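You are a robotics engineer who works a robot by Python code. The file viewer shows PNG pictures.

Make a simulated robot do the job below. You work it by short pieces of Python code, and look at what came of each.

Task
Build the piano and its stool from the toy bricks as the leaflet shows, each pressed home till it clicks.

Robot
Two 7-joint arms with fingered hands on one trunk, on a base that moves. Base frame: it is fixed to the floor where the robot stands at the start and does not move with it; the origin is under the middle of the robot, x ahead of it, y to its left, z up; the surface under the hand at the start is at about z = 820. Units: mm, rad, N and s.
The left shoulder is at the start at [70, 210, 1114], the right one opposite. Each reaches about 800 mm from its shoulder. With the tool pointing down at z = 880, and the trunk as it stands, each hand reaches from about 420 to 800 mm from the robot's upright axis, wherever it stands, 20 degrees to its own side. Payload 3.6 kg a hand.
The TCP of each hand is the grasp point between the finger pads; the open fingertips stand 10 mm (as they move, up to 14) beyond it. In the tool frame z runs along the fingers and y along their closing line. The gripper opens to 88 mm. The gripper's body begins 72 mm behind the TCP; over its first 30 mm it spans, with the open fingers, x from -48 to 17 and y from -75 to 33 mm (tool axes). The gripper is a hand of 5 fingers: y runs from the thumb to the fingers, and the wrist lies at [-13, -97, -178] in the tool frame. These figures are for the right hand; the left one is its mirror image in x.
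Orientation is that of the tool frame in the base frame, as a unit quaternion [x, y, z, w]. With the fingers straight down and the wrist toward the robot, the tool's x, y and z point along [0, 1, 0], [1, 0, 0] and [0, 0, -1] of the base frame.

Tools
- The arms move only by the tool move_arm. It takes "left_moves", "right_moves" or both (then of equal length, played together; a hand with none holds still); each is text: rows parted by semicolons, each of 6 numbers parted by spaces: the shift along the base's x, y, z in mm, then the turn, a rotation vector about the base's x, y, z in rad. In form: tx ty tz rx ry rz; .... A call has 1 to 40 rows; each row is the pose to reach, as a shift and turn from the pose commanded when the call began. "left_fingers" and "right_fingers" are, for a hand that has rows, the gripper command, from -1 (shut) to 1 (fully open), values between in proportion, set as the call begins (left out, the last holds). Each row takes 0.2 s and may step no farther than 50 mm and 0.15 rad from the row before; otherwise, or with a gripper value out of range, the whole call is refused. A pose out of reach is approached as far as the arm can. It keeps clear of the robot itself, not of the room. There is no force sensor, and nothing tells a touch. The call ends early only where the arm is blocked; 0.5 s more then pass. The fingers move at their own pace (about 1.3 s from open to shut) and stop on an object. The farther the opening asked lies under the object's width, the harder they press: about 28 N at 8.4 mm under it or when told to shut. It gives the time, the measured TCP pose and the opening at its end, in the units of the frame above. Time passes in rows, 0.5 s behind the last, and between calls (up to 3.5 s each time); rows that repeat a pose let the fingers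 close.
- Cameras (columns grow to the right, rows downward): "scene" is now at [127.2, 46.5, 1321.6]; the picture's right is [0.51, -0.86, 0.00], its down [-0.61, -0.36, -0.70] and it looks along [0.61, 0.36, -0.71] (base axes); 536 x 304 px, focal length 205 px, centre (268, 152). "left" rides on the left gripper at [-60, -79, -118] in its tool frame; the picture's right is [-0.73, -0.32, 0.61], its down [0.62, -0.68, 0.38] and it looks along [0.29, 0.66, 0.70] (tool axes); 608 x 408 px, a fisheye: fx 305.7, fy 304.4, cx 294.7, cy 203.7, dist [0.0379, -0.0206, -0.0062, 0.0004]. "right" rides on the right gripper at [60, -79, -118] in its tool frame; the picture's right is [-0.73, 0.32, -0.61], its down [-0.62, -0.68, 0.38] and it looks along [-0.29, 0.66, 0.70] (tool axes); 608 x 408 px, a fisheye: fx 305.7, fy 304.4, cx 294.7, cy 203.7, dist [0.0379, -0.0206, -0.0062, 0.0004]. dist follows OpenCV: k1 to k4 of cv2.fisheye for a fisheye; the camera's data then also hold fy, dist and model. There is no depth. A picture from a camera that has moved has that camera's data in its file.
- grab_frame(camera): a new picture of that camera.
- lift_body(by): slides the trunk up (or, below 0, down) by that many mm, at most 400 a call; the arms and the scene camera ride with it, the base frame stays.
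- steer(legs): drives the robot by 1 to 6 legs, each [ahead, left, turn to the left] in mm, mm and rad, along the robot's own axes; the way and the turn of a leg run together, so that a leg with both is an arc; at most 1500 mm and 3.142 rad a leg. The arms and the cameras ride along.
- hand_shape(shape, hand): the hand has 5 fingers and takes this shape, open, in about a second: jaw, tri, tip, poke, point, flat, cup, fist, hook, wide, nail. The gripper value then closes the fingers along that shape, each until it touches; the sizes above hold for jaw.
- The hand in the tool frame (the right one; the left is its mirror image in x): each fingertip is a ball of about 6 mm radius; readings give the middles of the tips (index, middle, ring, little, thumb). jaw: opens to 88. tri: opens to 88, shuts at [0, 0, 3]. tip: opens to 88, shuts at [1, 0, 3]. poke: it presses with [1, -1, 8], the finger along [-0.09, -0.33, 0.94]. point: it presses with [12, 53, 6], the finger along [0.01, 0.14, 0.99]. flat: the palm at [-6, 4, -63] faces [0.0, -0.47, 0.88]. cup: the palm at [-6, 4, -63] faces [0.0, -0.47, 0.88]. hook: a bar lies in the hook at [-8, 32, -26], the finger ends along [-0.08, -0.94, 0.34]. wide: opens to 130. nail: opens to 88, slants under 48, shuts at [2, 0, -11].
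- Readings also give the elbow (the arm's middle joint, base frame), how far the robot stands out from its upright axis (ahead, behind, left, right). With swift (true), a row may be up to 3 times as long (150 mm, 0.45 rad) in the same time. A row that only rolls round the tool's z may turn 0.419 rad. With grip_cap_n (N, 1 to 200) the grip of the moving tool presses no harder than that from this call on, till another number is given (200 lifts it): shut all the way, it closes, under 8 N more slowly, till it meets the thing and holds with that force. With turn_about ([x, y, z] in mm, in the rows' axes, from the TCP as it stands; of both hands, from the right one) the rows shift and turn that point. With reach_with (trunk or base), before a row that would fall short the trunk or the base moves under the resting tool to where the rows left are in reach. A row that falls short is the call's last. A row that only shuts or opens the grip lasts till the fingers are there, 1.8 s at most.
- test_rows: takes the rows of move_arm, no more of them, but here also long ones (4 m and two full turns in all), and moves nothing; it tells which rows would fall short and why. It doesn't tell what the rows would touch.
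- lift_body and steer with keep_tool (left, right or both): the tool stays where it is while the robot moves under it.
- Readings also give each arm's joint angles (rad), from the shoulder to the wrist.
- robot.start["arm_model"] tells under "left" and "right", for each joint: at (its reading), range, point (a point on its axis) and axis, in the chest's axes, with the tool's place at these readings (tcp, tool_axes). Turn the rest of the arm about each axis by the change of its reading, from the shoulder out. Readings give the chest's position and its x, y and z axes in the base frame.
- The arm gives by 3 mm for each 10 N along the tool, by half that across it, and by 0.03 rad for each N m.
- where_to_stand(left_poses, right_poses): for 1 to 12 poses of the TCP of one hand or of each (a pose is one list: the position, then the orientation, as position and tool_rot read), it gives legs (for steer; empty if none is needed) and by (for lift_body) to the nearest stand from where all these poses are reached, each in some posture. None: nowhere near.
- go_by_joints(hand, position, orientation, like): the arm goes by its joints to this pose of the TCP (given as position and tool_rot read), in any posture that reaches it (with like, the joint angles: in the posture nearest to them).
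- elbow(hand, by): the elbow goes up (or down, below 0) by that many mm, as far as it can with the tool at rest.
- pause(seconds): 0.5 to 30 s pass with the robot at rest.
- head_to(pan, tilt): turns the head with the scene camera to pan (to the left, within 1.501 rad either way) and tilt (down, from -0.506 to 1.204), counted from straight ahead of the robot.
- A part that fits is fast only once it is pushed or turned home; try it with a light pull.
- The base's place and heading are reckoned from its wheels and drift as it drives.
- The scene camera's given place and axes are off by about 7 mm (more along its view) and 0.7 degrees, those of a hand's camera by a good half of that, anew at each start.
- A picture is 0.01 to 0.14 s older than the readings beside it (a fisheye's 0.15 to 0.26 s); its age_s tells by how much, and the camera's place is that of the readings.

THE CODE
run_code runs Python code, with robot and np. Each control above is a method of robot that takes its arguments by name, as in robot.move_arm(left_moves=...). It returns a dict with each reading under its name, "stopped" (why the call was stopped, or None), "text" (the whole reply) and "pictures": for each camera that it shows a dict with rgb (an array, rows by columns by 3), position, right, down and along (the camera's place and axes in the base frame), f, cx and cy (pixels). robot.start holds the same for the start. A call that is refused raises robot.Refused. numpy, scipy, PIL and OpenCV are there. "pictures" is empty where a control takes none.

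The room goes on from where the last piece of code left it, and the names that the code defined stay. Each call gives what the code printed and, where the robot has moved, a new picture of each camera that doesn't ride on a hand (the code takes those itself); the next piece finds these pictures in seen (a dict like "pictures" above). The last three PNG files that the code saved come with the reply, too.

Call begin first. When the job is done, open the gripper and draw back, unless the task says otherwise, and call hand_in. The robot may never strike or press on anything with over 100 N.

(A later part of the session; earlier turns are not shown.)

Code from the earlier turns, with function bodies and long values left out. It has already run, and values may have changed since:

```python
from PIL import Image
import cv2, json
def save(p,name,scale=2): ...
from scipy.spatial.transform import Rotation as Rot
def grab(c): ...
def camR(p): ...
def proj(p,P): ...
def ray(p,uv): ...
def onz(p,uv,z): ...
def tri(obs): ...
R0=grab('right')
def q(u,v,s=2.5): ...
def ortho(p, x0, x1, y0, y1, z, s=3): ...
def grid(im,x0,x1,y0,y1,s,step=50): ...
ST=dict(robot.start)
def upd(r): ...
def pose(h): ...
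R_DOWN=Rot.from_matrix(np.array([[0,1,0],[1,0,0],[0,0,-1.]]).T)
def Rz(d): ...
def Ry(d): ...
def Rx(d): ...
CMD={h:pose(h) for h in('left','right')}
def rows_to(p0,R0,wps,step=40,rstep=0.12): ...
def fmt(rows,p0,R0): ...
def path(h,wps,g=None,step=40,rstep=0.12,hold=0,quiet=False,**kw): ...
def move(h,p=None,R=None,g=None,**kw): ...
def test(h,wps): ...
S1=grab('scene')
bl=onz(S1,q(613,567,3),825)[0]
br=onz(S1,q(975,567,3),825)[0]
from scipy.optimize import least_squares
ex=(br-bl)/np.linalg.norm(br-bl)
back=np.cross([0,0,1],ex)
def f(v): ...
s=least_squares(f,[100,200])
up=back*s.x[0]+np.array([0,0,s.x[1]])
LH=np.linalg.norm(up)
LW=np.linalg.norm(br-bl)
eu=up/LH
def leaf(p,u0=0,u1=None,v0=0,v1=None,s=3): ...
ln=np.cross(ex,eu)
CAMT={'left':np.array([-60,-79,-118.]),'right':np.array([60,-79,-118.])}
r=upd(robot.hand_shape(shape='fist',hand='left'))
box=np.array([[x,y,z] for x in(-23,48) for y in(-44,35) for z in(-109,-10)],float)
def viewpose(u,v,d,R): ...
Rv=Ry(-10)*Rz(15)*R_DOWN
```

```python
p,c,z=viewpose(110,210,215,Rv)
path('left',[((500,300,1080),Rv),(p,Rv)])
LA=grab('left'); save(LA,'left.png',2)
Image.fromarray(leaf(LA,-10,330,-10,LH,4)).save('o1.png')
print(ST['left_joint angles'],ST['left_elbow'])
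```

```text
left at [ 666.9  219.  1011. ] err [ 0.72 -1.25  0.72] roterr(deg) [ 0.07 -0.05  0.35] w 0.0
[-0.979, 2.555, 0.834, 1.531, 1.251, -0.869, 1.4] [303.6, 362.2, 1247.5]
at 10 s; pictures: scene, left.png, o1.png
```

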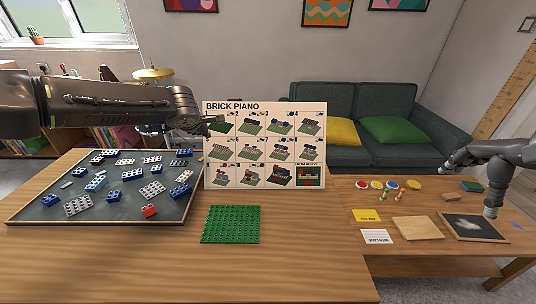

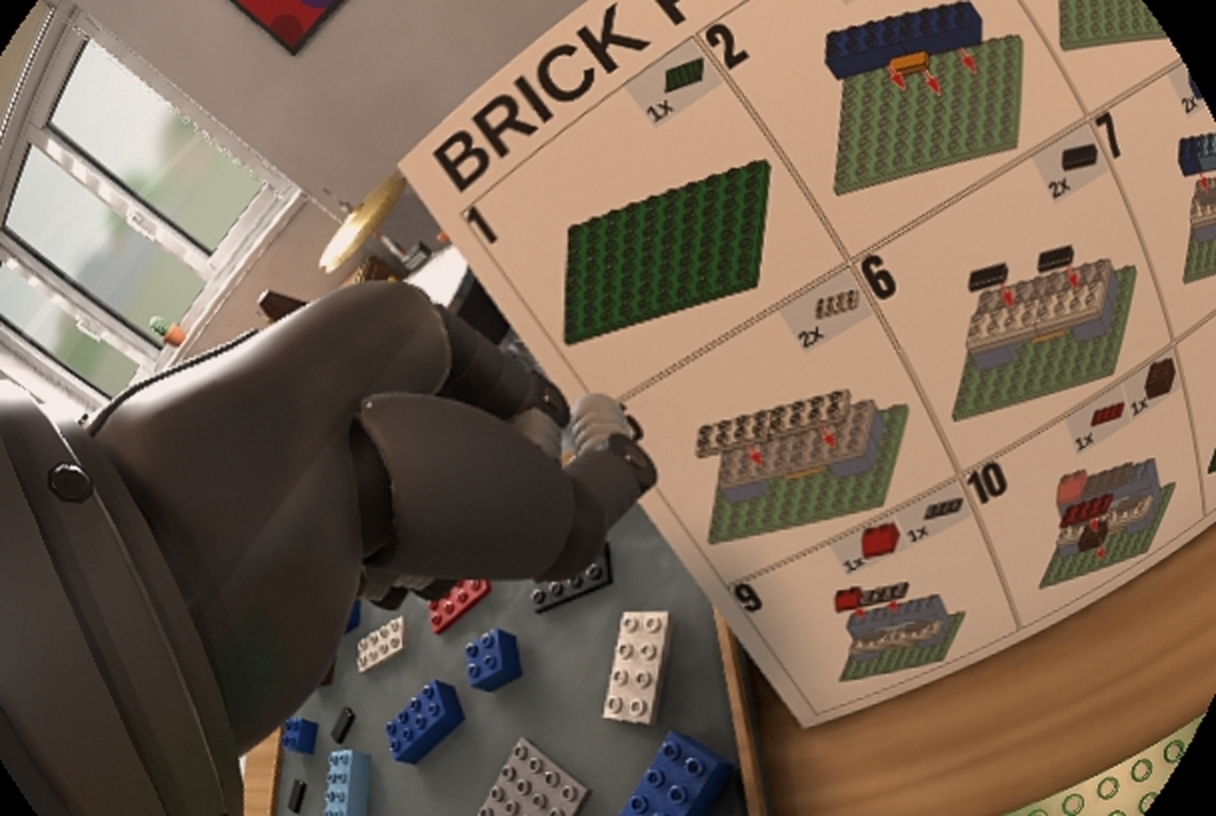

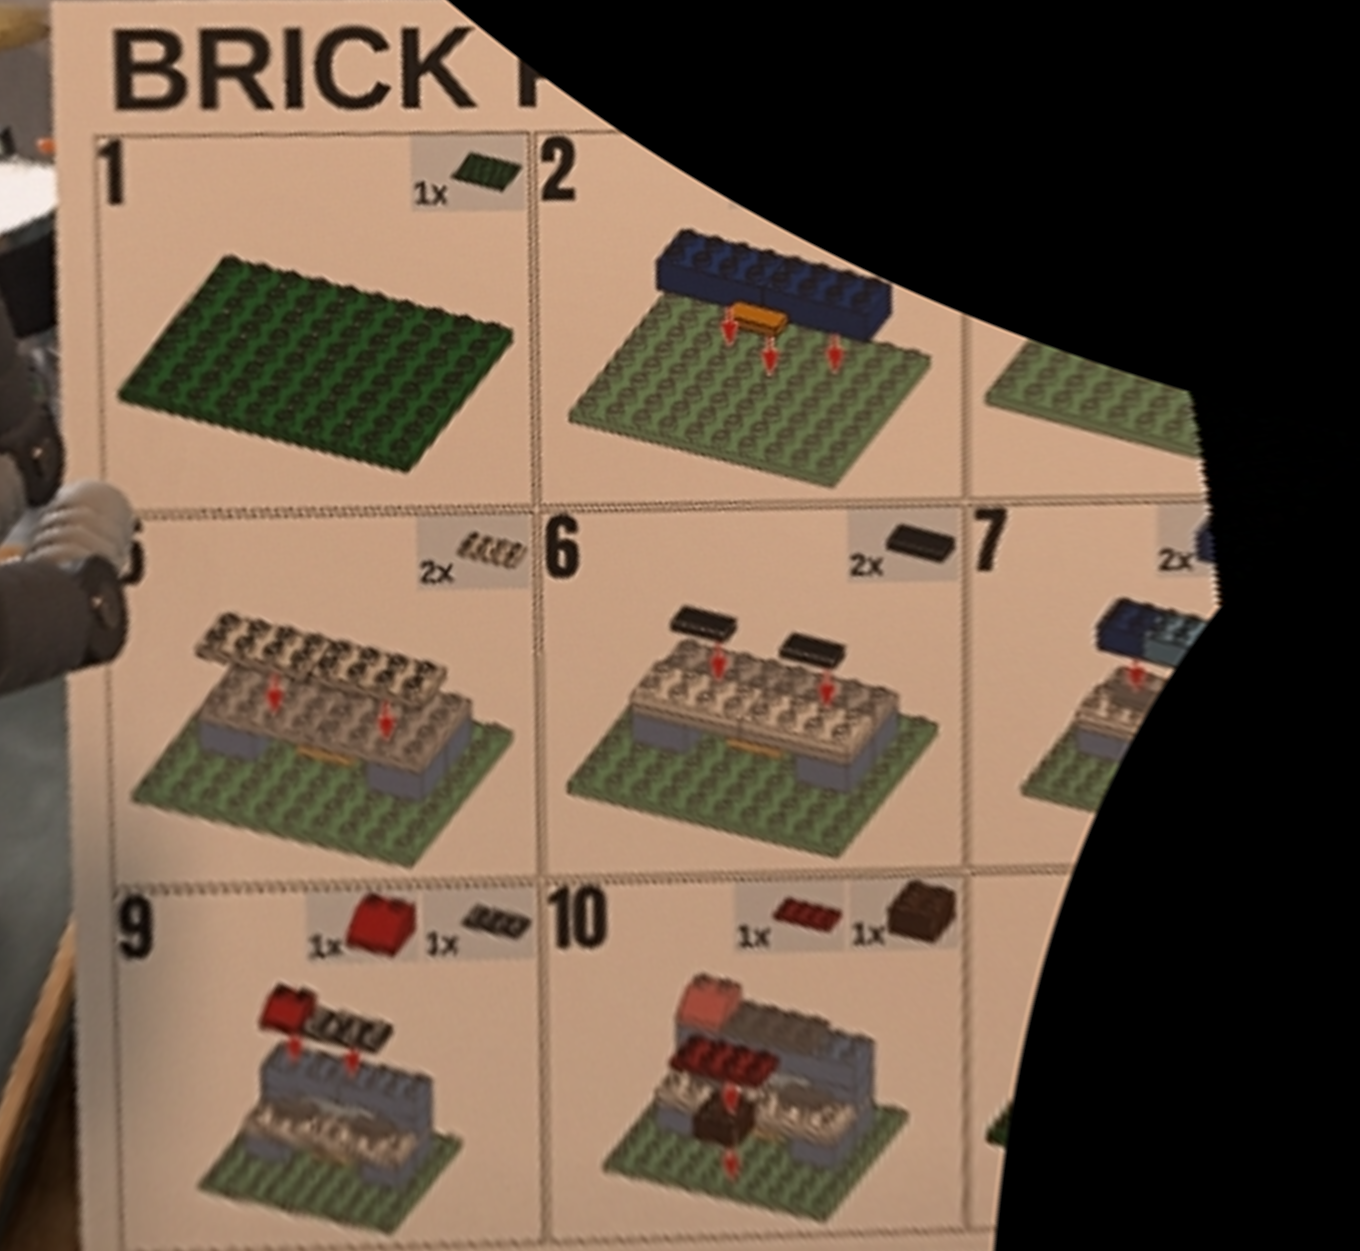

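```python
AM=robot.start['arm_model']
def rodr(a,t):
    K=np.array([[0,-a[2],a[1]],[a[2],0,-a[0]],[-a[1],a[0],0]]); return np.eye(3)+np.sin(t)*K+(1-np.cos(t))*K@K
def fk(h,qv,jac=False):
    m=AM[h]; R=np.eye(3); t=np.zeros(3); P=[];A=[]
    for i in range(7):
        a=np.array(m['axis'][i]); a=a/np.linalg.norm(a); p=np.array(m['point'][i])
        P.append(R@p+t); A.append(R@a)
        Ri=rodr(a,qv[i]-m['at'][i]); t=t+R@(p-Ri@p); R=R@Ri
    T=R@np.array(m['tcp'])+t; RT=R@np.array(m['tool_axes']).T
    if jac:
        J=np.array([np.r_[np.cross(A[i],T-P[i]),A[i]*200] for i in range(7)]).T
        return T,RT,J,np.array(P)
    return T,RT
def chest(): return np.array(ST['chest position']),np.array(ST['chest axes']).T
def ik(h,p,R,q0,cp=None,cR=None,n=80):
    if cp is None: cp,cR=chest()
    if cR is None: cR=np.eye(3)
    pt=cR.T@(np.array(p)-cp); Rt=cR.T@R.as_matrix()
    lim=np.array(AM[h]['range']); qv=np.array(q0,float); mid=lim.mean(1); half=(lim[:,1]-lim[:,0])/2
    for it in range(n):
        T,RT,J,P=fk(h,qv,True)
        e=np.r_[pt-T,200*Rot.from_matrix(Rt@RT.T).as_rotvec()]
        Jp=J.T@np.linalg.inv(J@J.T+100*np.eye(6))
        g=-((qv-mid)/half)**7*0.3 if it<n-10 else 0*qv
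        dq=Jp@e+(np.eye(7)-np.linalg.pinv(J)@J)@g
        dq*=min(1,0.3/max(np.abs(dq).max(),1e-9)); qv=np.clip(qv+dq,lim[:,0],lim[:,1])
    marg=np.minimum(qv-lim[:,0],lim[:,1]-qv).min()
    return qv,np.linalg.norm(e),marg,cR@P[3]+cp
cp,cR=chest(); T,RT=fk('left',ST['left_joint angles']); print(cR@T+cp,pose('left')[0])
rng=np.random.default_rng(0)
def iks(h,p,R,cp,N=12):
    lim=np.array(AM[h]['range']); out=[]
    for i in range(N):
        r=ik(h,p,R,rng.uniform(lim[:,0],lim[:,1]),cp,None,60)
        if r[1]<2 and not any(np.abs(r[0]-o[0]).max()<0.4 for o in out): out.append(r)
    return sorted(out,key=lambda r:-r[2])
for dz in(0,150,280):
  for yaw in(0,-45,-90):
    print('dz',dz,'yaw',yaw)
    for r in iks('left',(520,115,860),Rz(yaw)*R_DOWN,np.array([1,1,1112+dz]))[:3]: print('  ',r[0],round(r[2],2),r[3])
```

```text
[ 665.42  217.67 1013.78] [ 666.9  219.  1011. ]
dz 0 yaw 0
   [ 1.69  0.7  -1.96  2.01 -2.31  1.15 -1.58] 0.26 [ 321.28  385.39 1132.09]
dz 0 yaw -45
   [ 1.16  0.85 -1.29  1.88  1.16 -0.99  0.25] 0.42 [ 277.66  420.9  1030.59]
   [ 1.72  0.82 -2.01  1.89 -1.84  0.62 -2.71] 0.29 [ 297.36  415.16 1135.23]
   [-1.09  2.52  0.67  1.88  1.37 -0.3   0.6 ] 0.05 [ 310.29  373.2  1212.29]
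dz 0 yaw -90
   [ 1.43  0.75 -1.6   1.54 -1.15  1.01  2.19] 0.4 [ 310.27  398.02 1077.82]
dz 150 yaw 0
   [ 1.19  0.64 -1.81  1.75  0.45 -1.07  1.55] 0.35 [ 310.99  369.46 1158.59]
   [ 1.28  0.62 -1.93  1.75 -2.67  1.03 -1.51] 0.19 [ 320.99  364.47 1176.29]
   [ 0.14 -0.4   0.1   1.75  2.82  1.2   2.97] 0.0 [137.28  92.59 985.69]
dz 150 yaw -45
   [ 1.25  0.73 -1.86  1.64  0.98 -0.48  0.44] 0.71 [ 300.83  393.93 1177.75]
   [ 1.4   0.68 -2.08  1.64 -2.21  0.37 -2.52] 0.48 [ 317.13  383.56 1206.98]
   [ 0.51  0.57 -0.76  1.63  0.83 -1.01 -0.14] 0.41 [ 218.58  357.23 1037.29]
dz 150 yaw -90
   [ 1.29  0.6  -1.86  1.28 -0.96  0.74  1.84] 0.67 [ 324.35  360.79 1179.7 ]
   [ 0.99  0.61 -1.34  1.28 -1.38  0.98  1.98] 0.43 [ 295.84  362.6  1120.94]
dz 280 yaw 0
   [ 0.7   0.47 -1.43  1.32  0.16 -0.86  1.35] 0.55 [ 256.82  324.22 1176.89]
   [ 0.21  0.13 -0.46  1.32 -0.11 -0.88  0.54] 0.53 [ 158.23  236.08 1098.8 ]
   [ 0.45  0.39 -1.    1.32  0.05 -0.89  1.02] 0.52 [ 211.24  303.99 1136.06]
dz 280 yaw -45
   [ 0.84  0.54 -1.58  1.19  1.07 -0.35  0.02] 0.94 [ 275.53  343.39 1207.17]
   [ 0.31  0.23 -0.43  1.19 -2.42  0.85  2.48] 0.44 [ 187.75  266.79 1114.04]
   [ 1.14  0.46 -2.16  1.19  0.64 -0.11  0.89] 0.4 [ 322.46  324.02 1259.87]
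dz 280 yaw -90
   [ 0.84  0.32 -1.33  0.67  1.9  -0.92 -1.63] 0.49 [ 297.33  279.93 1197.95]
at 10 s; pictures: none, as the robot has not moved
```

```python
def sync():
    for h in('left','right'): CMD[h]=pose(h)
move('left',(500,300,1050),R_DOWN)
r=upd(robot.lift_body(by=150)); sync(); print(ST['chest position'],pose('left')[0])
tp=np.array([520,300,1130.])
for r in iks('left',tp,R_DOWN,chest()[0],25): print('  ',r[0],round(r[2],2),r[3])
print(ik('left',tp,R_DOWN,[1.19,0.64,-1.81,1.75,0.45,-1.07,1.55]))
print(ST['left_joint angles'])
```

```text
left at [ 500.1  298.8 1050.4] err [ 0.1 -1.2  0.4] roterr(deg) [ 0.08 -0.08  0.  ] w 0.0
[1.3, -0.9, 1261.4] [ 500.3  297.5 1200.7]
   [-0.56  2.15  0.44  2.   -1.74  0.75 -2.17] 0.41 [ 185.9   456.85 1400.64]
   [ 1.76  1.25 -1.64  2.   -1.93  1.18 -2.31] 0.23 [ 191.24  489.72 1283.86]
   [ 1.75  1.25 -1.63  2.    1.21 -1.18  0.83] 0.23 [ 191.45  489.71 1282.9 ]
   [ 2.4  -0.39  2.43  2.    1.76  0.79  1.53] 0.01 [ 281.45  108.4  1462.43]
   [ 2.4  -0.39  2.43  2.   -1.38 -0.79 -1.61] 0.01 [ 281.58  108.25 1462.22]
(array([ 1.83,  1.25, -1.73,  2.  ,  1.22, -1.16,  0.84]), np.float64(1.491067063974021e-13), np.float64(0.2558643445846587), array([ 190.56,  489.43, 1290.29]))
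[-0.543, 1.995, 0.745, 2.033, 1.496, -1.077, 0.841]
at 14 s; pictures: scene
```

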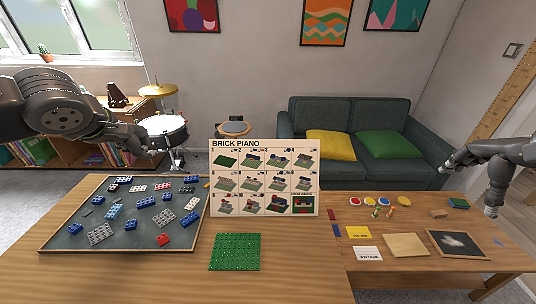

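```python
def goj(h,p,R,like):
    r=upd(robot.go_by_joints(hand=h,position=[float(v) for v in p],orientation=[float(v) for v in R.as_quat()],like=[float(v) for v in like]))
    CMD[h]=(np.array(p,float),R); print(pose(h)[0],ST[h+'_joint angles'],ST[h+'_elbow']); return r
goj('left',tp,R_DOWN,[1.75,1.25,-1.63,2.,1.21,-1.18,0.83])
print(ST['chest position'])
for yaw in(15,0):
  Rv=Ry(-10)*Rz(yaw)*R_DOWN
  for u,v in [(110,230),(200,230),(290,230),(110,120),(200,120),(290,120)]:
    p,c,z=viewpose(u,v,185,Rv); print(yaw,u,v,p,round(c),round(z),test('left',[(p,Rv)]).split('\n')[0][:130])
```

```text
[ 520.6  300.  1129.8] [1.531, 1.257, -1.428, 2.023, 1.141, -1.21, 0.827] [192.0, 493.9, 1277.4]
[2.0, 1.6, 1279.5]
15 110 230 [ 702.16  222.04 1011.88] 36 1012 every row is in reach
15 200 230 [ 706.62  132.15 1011.88] 36 1012 every row is in reach
15 290 230 [ 711.08   42.26 1011.88] 36 1012 every row is in reach
15 110 120 [645.33 219.22 917.74] 36 918 every row is in reach
15 200 120 [649.79 129.33 917.74] 36 918 every row is in reach
15 290 120 [654.25  39.44 917.74] 36 918 every row is in reach
0 110 230 [ 720.1   203.64 1015.04] 24 1017 every row is in reach
0 200 230 [ 724.56  113.75 1015.04] 24 1017 every row is in reach
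0 290 230 [ 729.02   23.86 1015.04] 24 1017 every row is in reach
0 110 120 [663.27 200.82 920.9 ] 24 923 every row is in reach
0 200 120 [667.73 110.93 920.9 ] 24 923 every row is in reach
0 290 120 [672.19  21.04 920.9 ] 24 923 every row is in reach
at 17 s; pictures: scene
```

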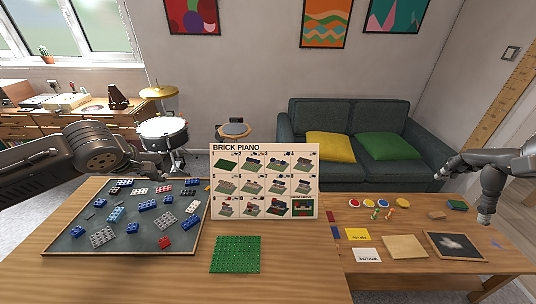

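```python
Rv=Ry(-10)*Rz(15)*R_DOWN
LV={}
for u,v in [(150,250),(250,250),(340,245)]:
    p,c,z=viewpose(u,v,180,Rv)
    t=test('left',[(p,Rv)]).split('\n')[0]
    if 'every' not in t: print(t); continue
    move('left',p,Rv); LV[(u,v)]=grab('left')
PU=[5,108,211,314,417]; PV=[275,180,88,-5]
def panel(p,c,r,s=9): return leaf(p,PU[c]-3,PU[c+1]+5,PV[r+1]-6,PV[r]+4,s)
ks=list(LV)
for i,k in enumerate(ks): Image.fromarray(panel(LV[k],i+1,0)).save('o%d.png'%i)
```

```text
left at [ 719.6  181.  1024.6] err [ 0.86 -1.81 -1.81] roterr(deg) [ 0.08  0.27 -0.32] w 0.0
left at [ 725.3   81.4 1026.6] err [ 1.6  -1.54  0.19] roterr(deg) [ 0.09  0.11 -0.23] w 0.0
left at [ 728.1   -7.  1021.4] err [ 2.52  0.08 -0.73] roterr(deg) [ 0.09  0.11 -0.23] w 0.0
at 23 s; pictures: scene, o0.png, o1.png, o2.png
```

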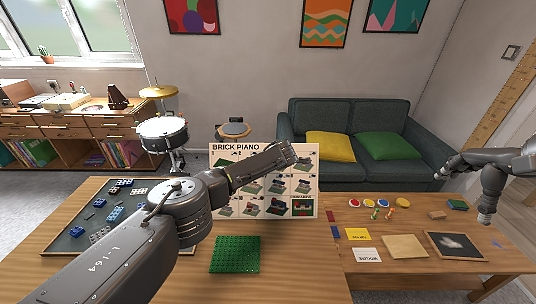

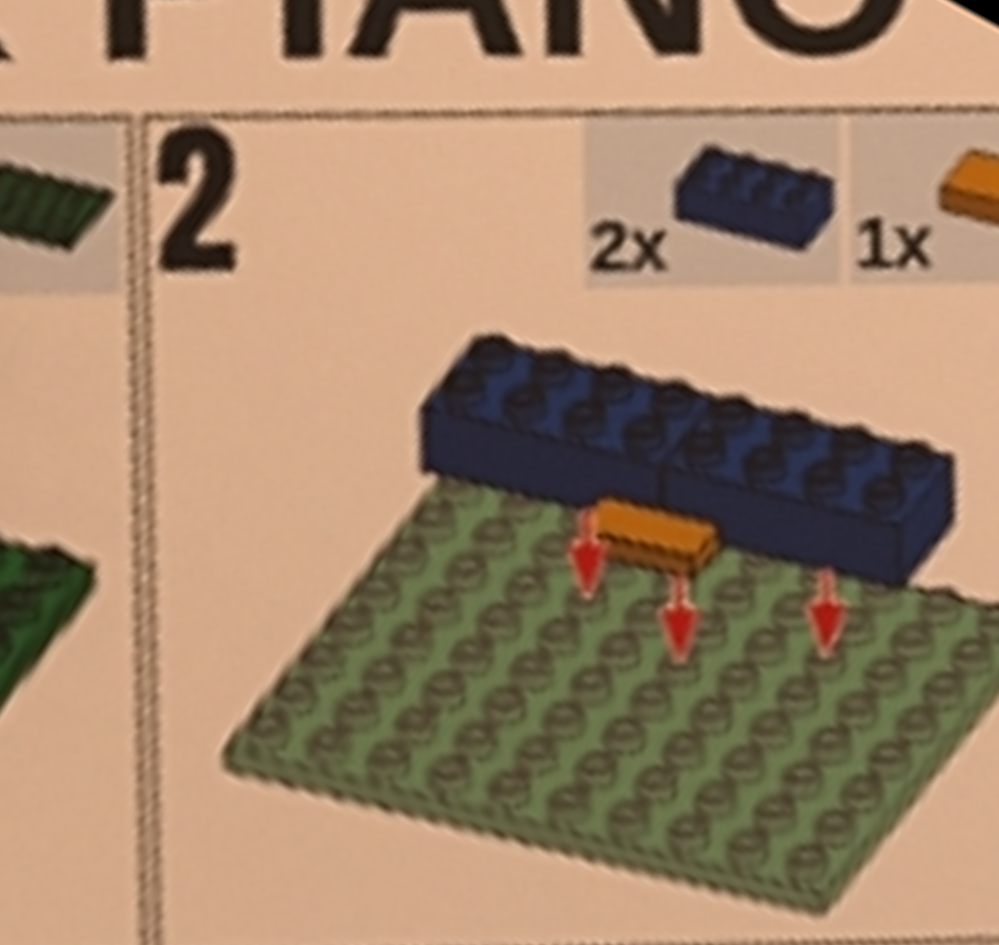

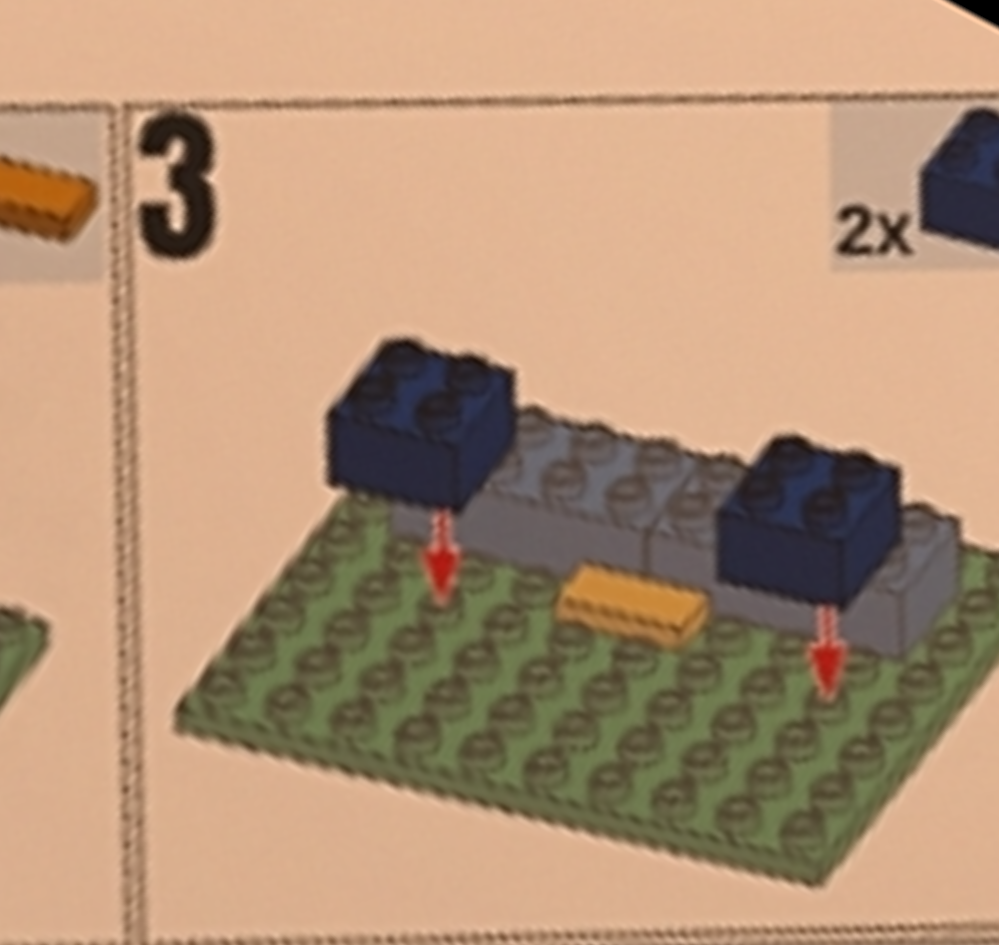

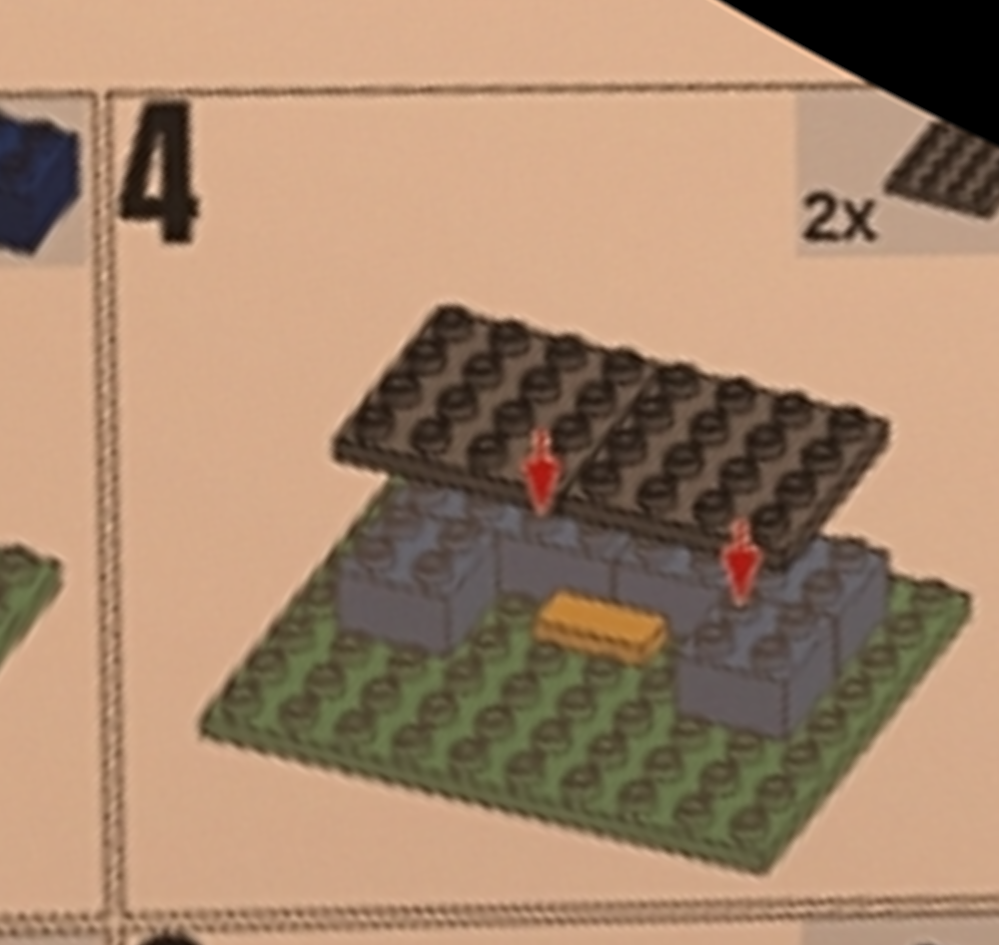

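```python
for u,v in [(345,160),(250,160),(150,160),(60,160),(60,85),(150,85),(250,85),(345,85)]:
    p,c,z=viewpose(u,v,180,Rv)
    t=test('left',[(p,Rv)]).split('\n')[0]
    if 'every' not in t: print(t); continue
    move('left',p,Rv); LV[(u,v)]=grab('left')
PU=[15,117,219,320,422]; PV=[262,172,80,-12]
for i,(k,c) in enumerate([((150,160),1),((250,160),2),((345,160),3)]): Image.fromarray(panel(LV[k],c,1)).save('o%d.png'%i)
```

```text
left at [679.2 -13.6 949. ] err [-2.71  0.65 -0.38] roterr(deg) [ 0.1  -0.05 -0.07] w 0.0
left at [677.2  81.2 949. ] err [-0.01  0.57 -0.38] roterr(deg) [ 0.12 -0.05 -0.23] w 0.0
left at [670.9 181.4 950. ] err [-1.35  0.89  0.62] roterr(deg) [ 0.03  0.02 -0.23] w 0.0
left at [667.1 270.3 948.3] err [-0.69 -0.09 -1.08] roterr(deg) [ 0.07  0.27 -0.23] w 0.0
left at [627.  269.1 885.8] err [-2.05  0.63  0.6 ] roterr(deg) [ 0.09  0.11 -0.23] w 0.0
left at [633.7 177.8 886.5] err [ 0.19 -0.78  1.3 ] roterr(deg) [ 0.07  0.27 -0.23] w 0.0
left at [639.3  78.3 885. ] err [ 0.84 -0.41 -0.2 ] roterr(deg) [ 0.08  0.11 -0.07] w 0.0
left at [642.2 -17.3 883.6] err [-0.97 -1.12 -1.6 ] roterr(deg) [ 0.08  0.11 -0.07] w 0.0
at 32 s; pictures: scene, o0.png, o1.png, o2.png
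```

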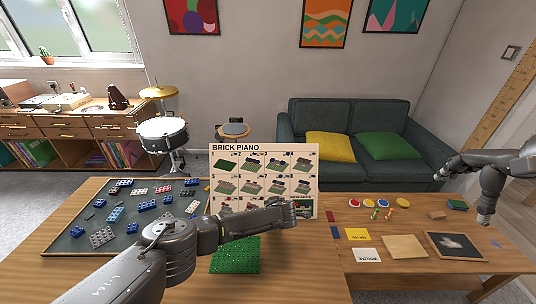

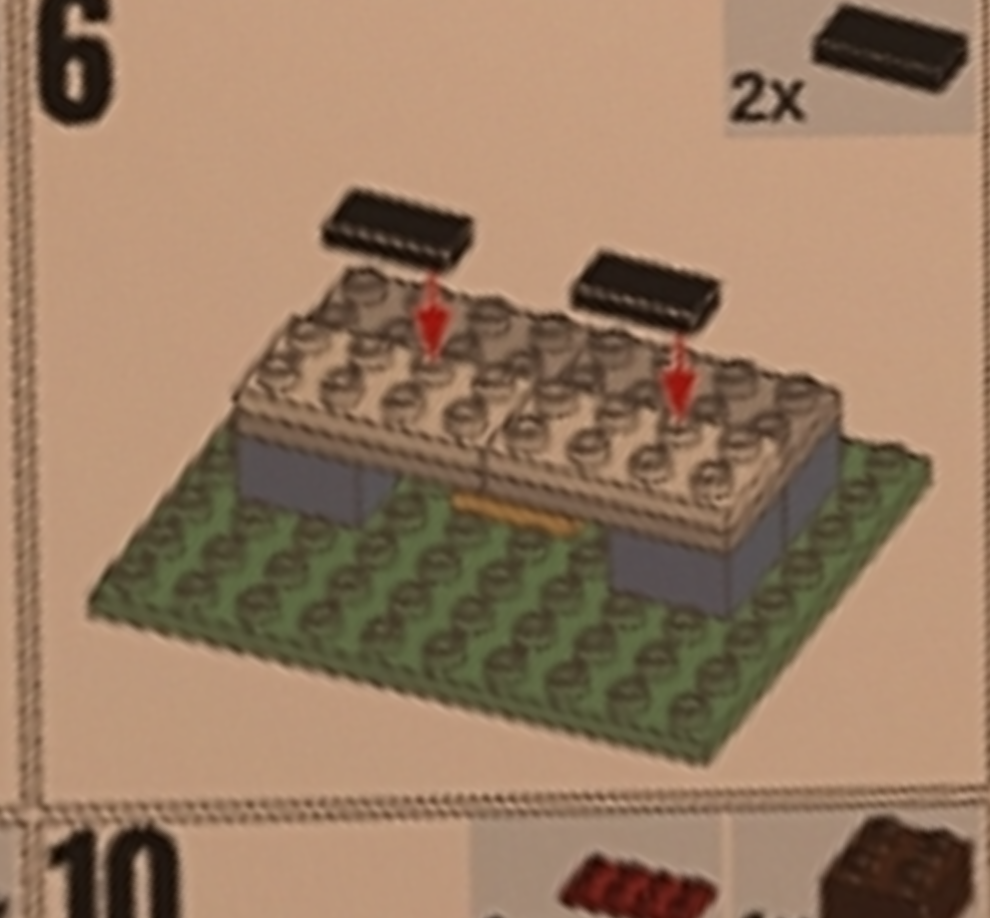

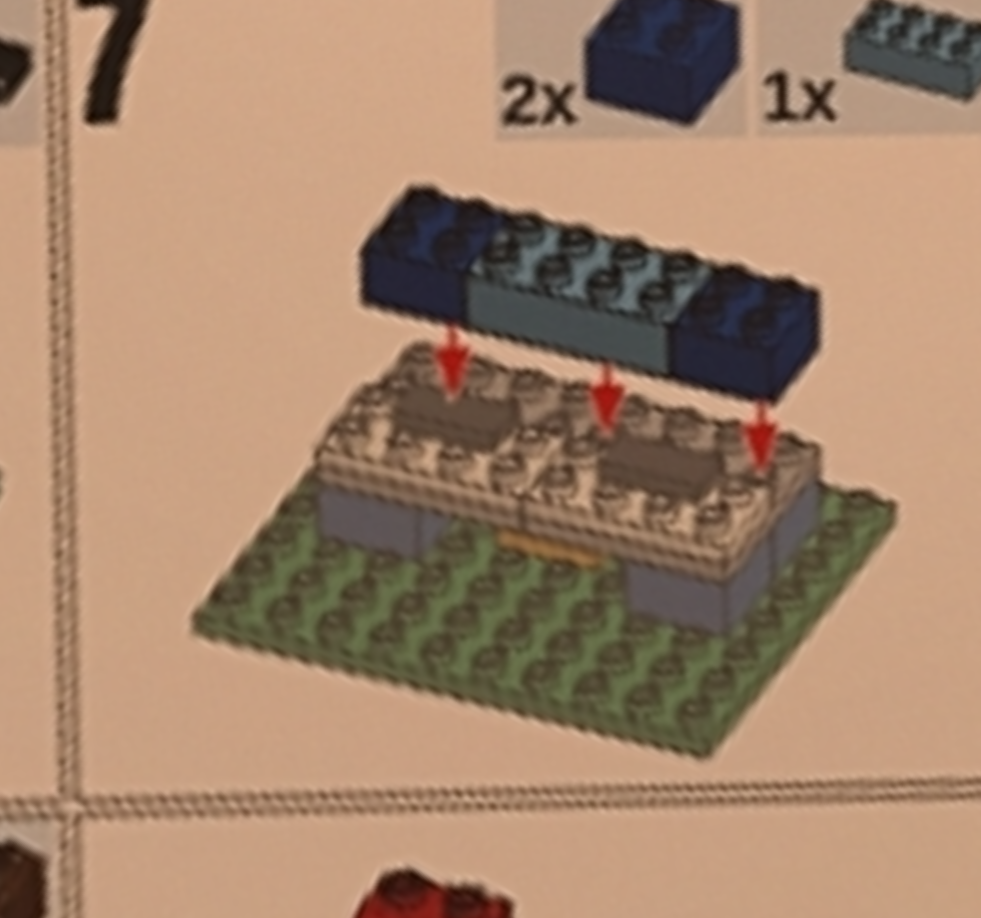

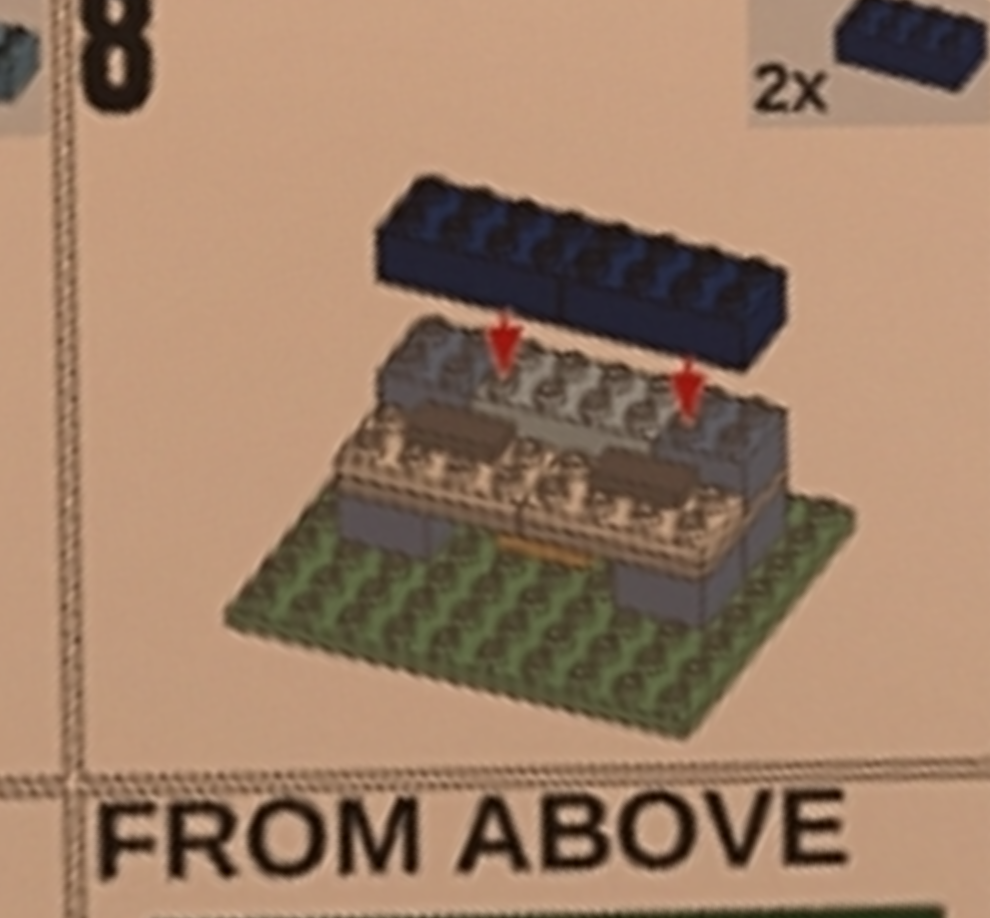

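```python
PV=[262,178,88,-8]
def br_(im,g=0.7): return (255*(im/255.)**g).astype(np.uint8)
for i,(k,c) in enumerate([((150,85),1),((250,85),2),((345,85),3)]): Image.fromarray(br_(panel(LV[k],c,2))).save('o%d.png'%i)
```

```text
at 32 s; pictures: o0.png, o1.png, o2.png
```

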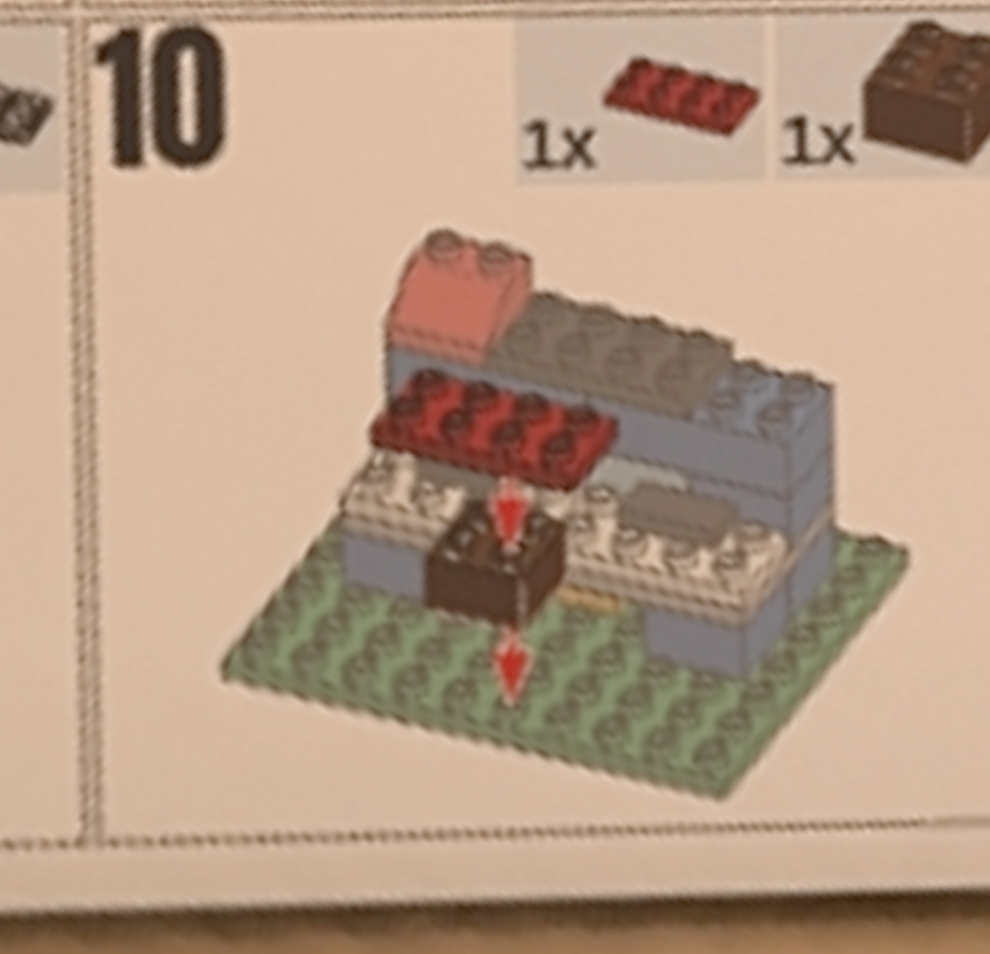

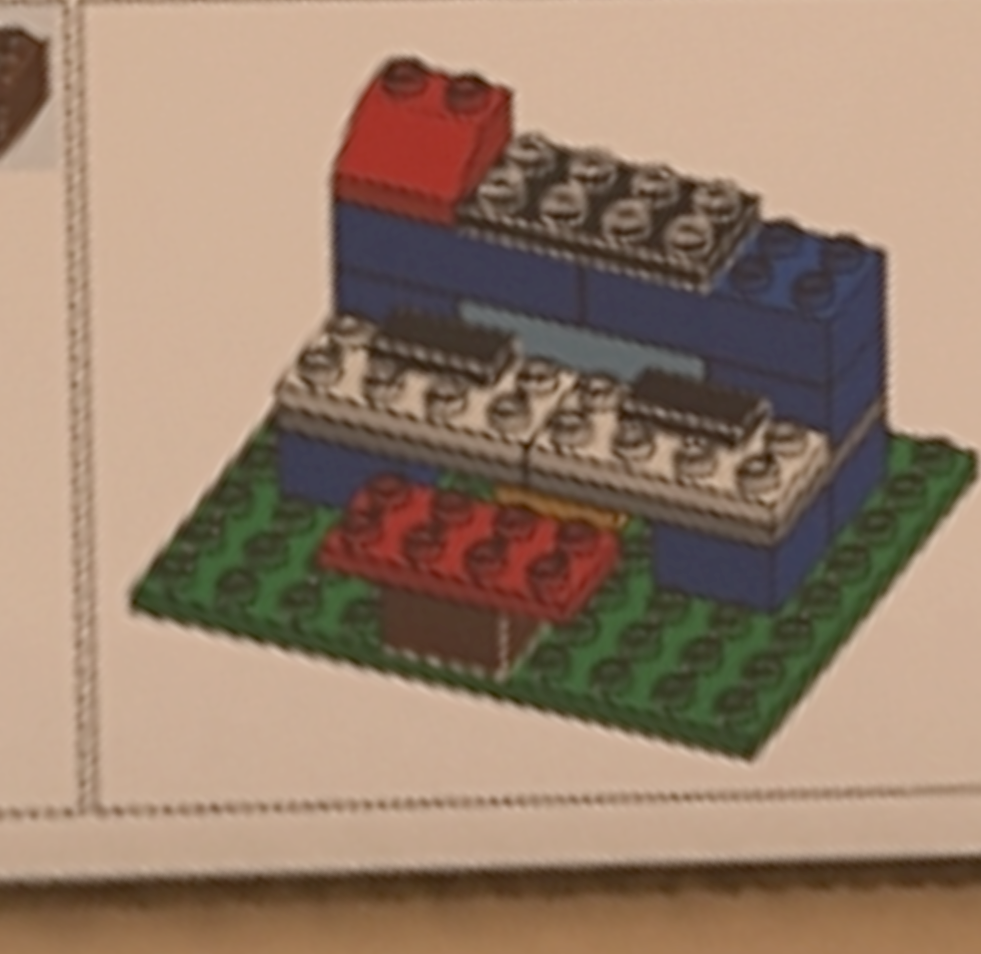

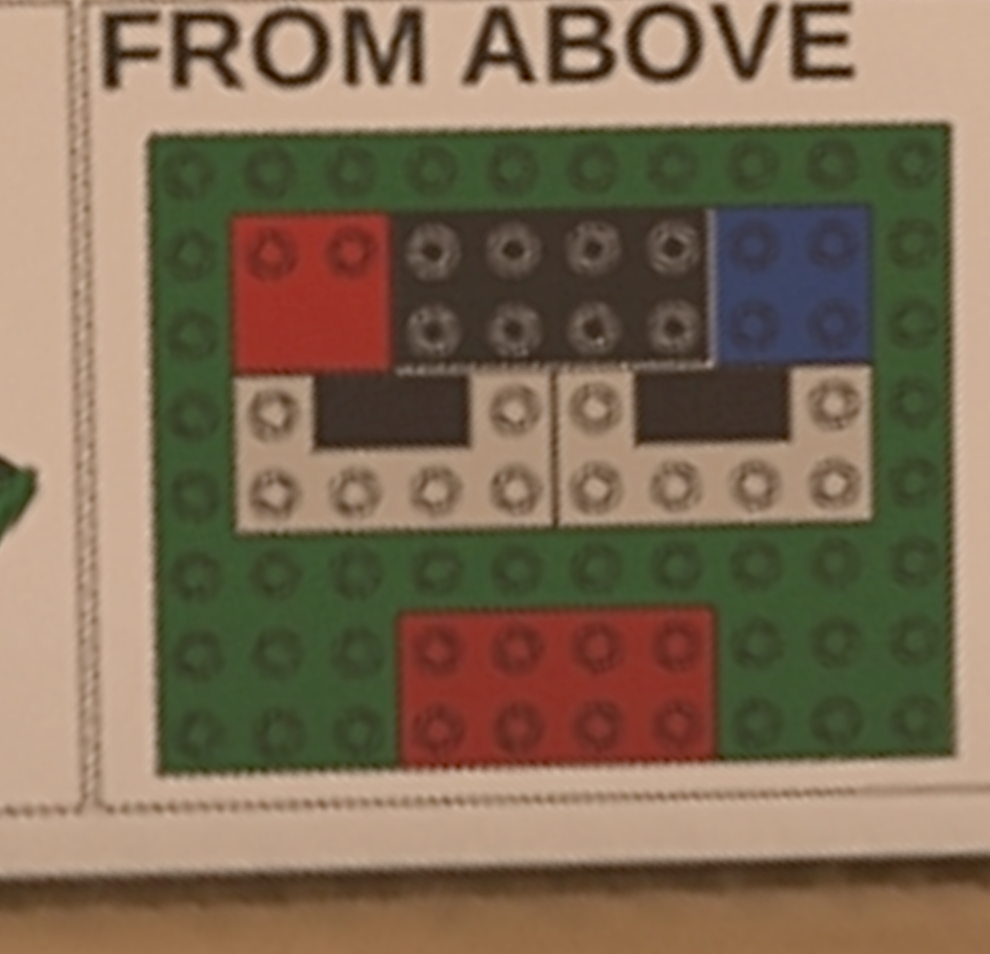

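```python
Image.fromarray(br_(panel(LV[(60,160)],0,1))).save('o0.png')
Image.fromarray(br_(panel(LV[(60,85)],0,2))).save('o1.png')
```

```text
at 32 s; pictures: o0.png, o1.png
```

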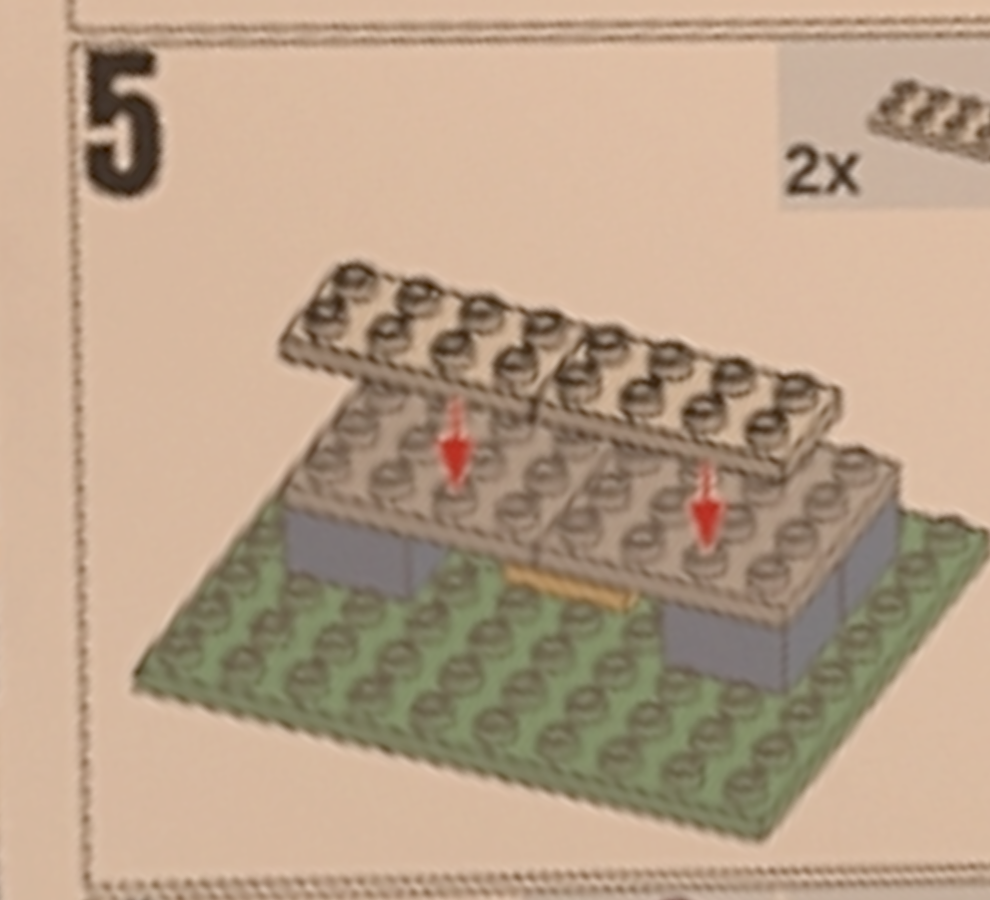

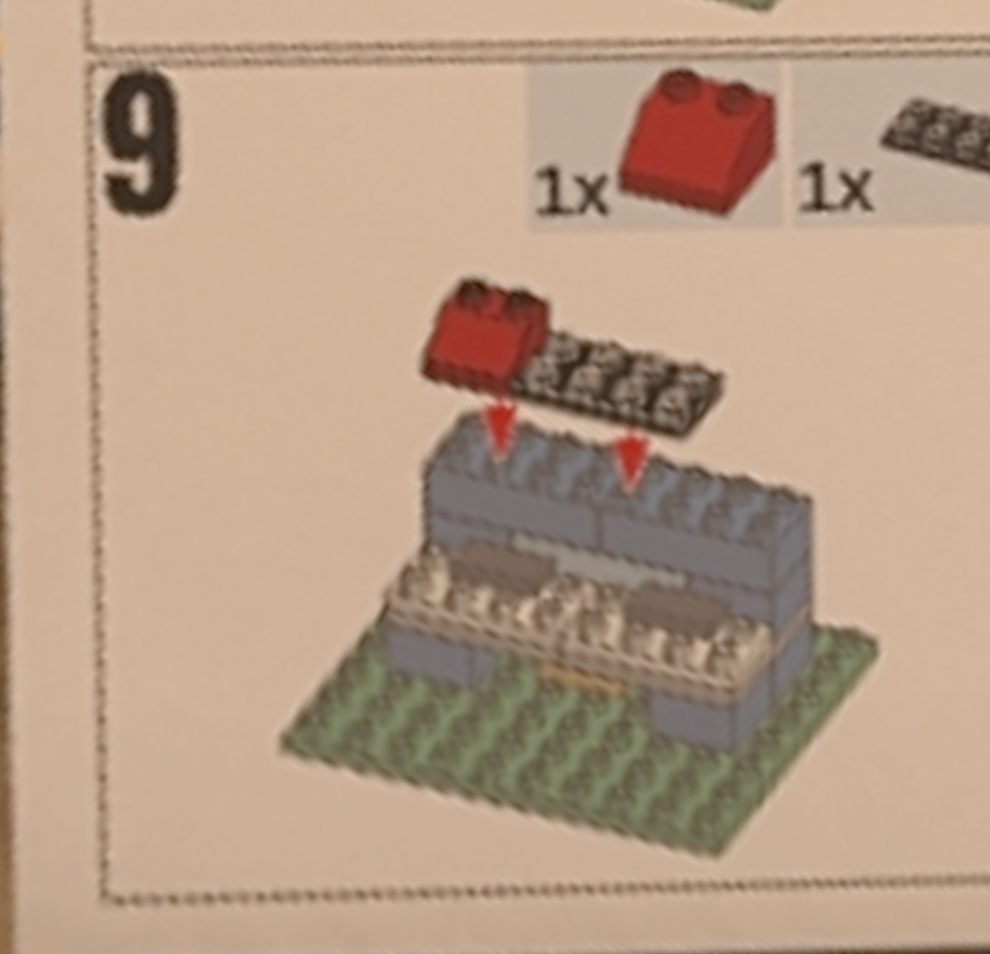

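```python
path('left',[((590,40,940),Rv),((520,150,930),R_DOWN)])
r=upd(robot.hand_shape(shape='tri',hand='left')); print(ST['left_fingertips'],ST['left_grip_width'])
def gw(w): return float(np.clip(2*w/88-1,-1,1))
move('left',(520,150,900),R_DOWN,g=gw(32),hold=5); print(ST['left_fingertips'])
p=grab('left'); save(p,'left.png',2.5)
p=grab('right'); save(p,'right.png',1.5)
```

```text
left at [519.7 149.8 930.8] err [-0.3 -0.2  0.8] roterr(deg) [-0.32  0.16  0.16] w 0.0
[[-8.5, 46.6, 3.5], [8.1, 47.7, 4.3], [20.7, -7.1, -47.8], [29.2, -8.6, -54.3], [-2.1, -47.0, 2.2]] 79.3
left at [521.6 148.6 900.2] err [ 1.6 -1.4  0.2] roterr(deg) [-0.24  0.08  0.16] w 32.5
[[-6.9, 21.9, 3.4], [7.7, 21.7, 3.0], [21.2, -5.4, -46.2], [29.4, -6.5, -51.5], [-0.4, -23.8, 2.1]]
at 36 s; pictures: scene, left.png, right.png
```

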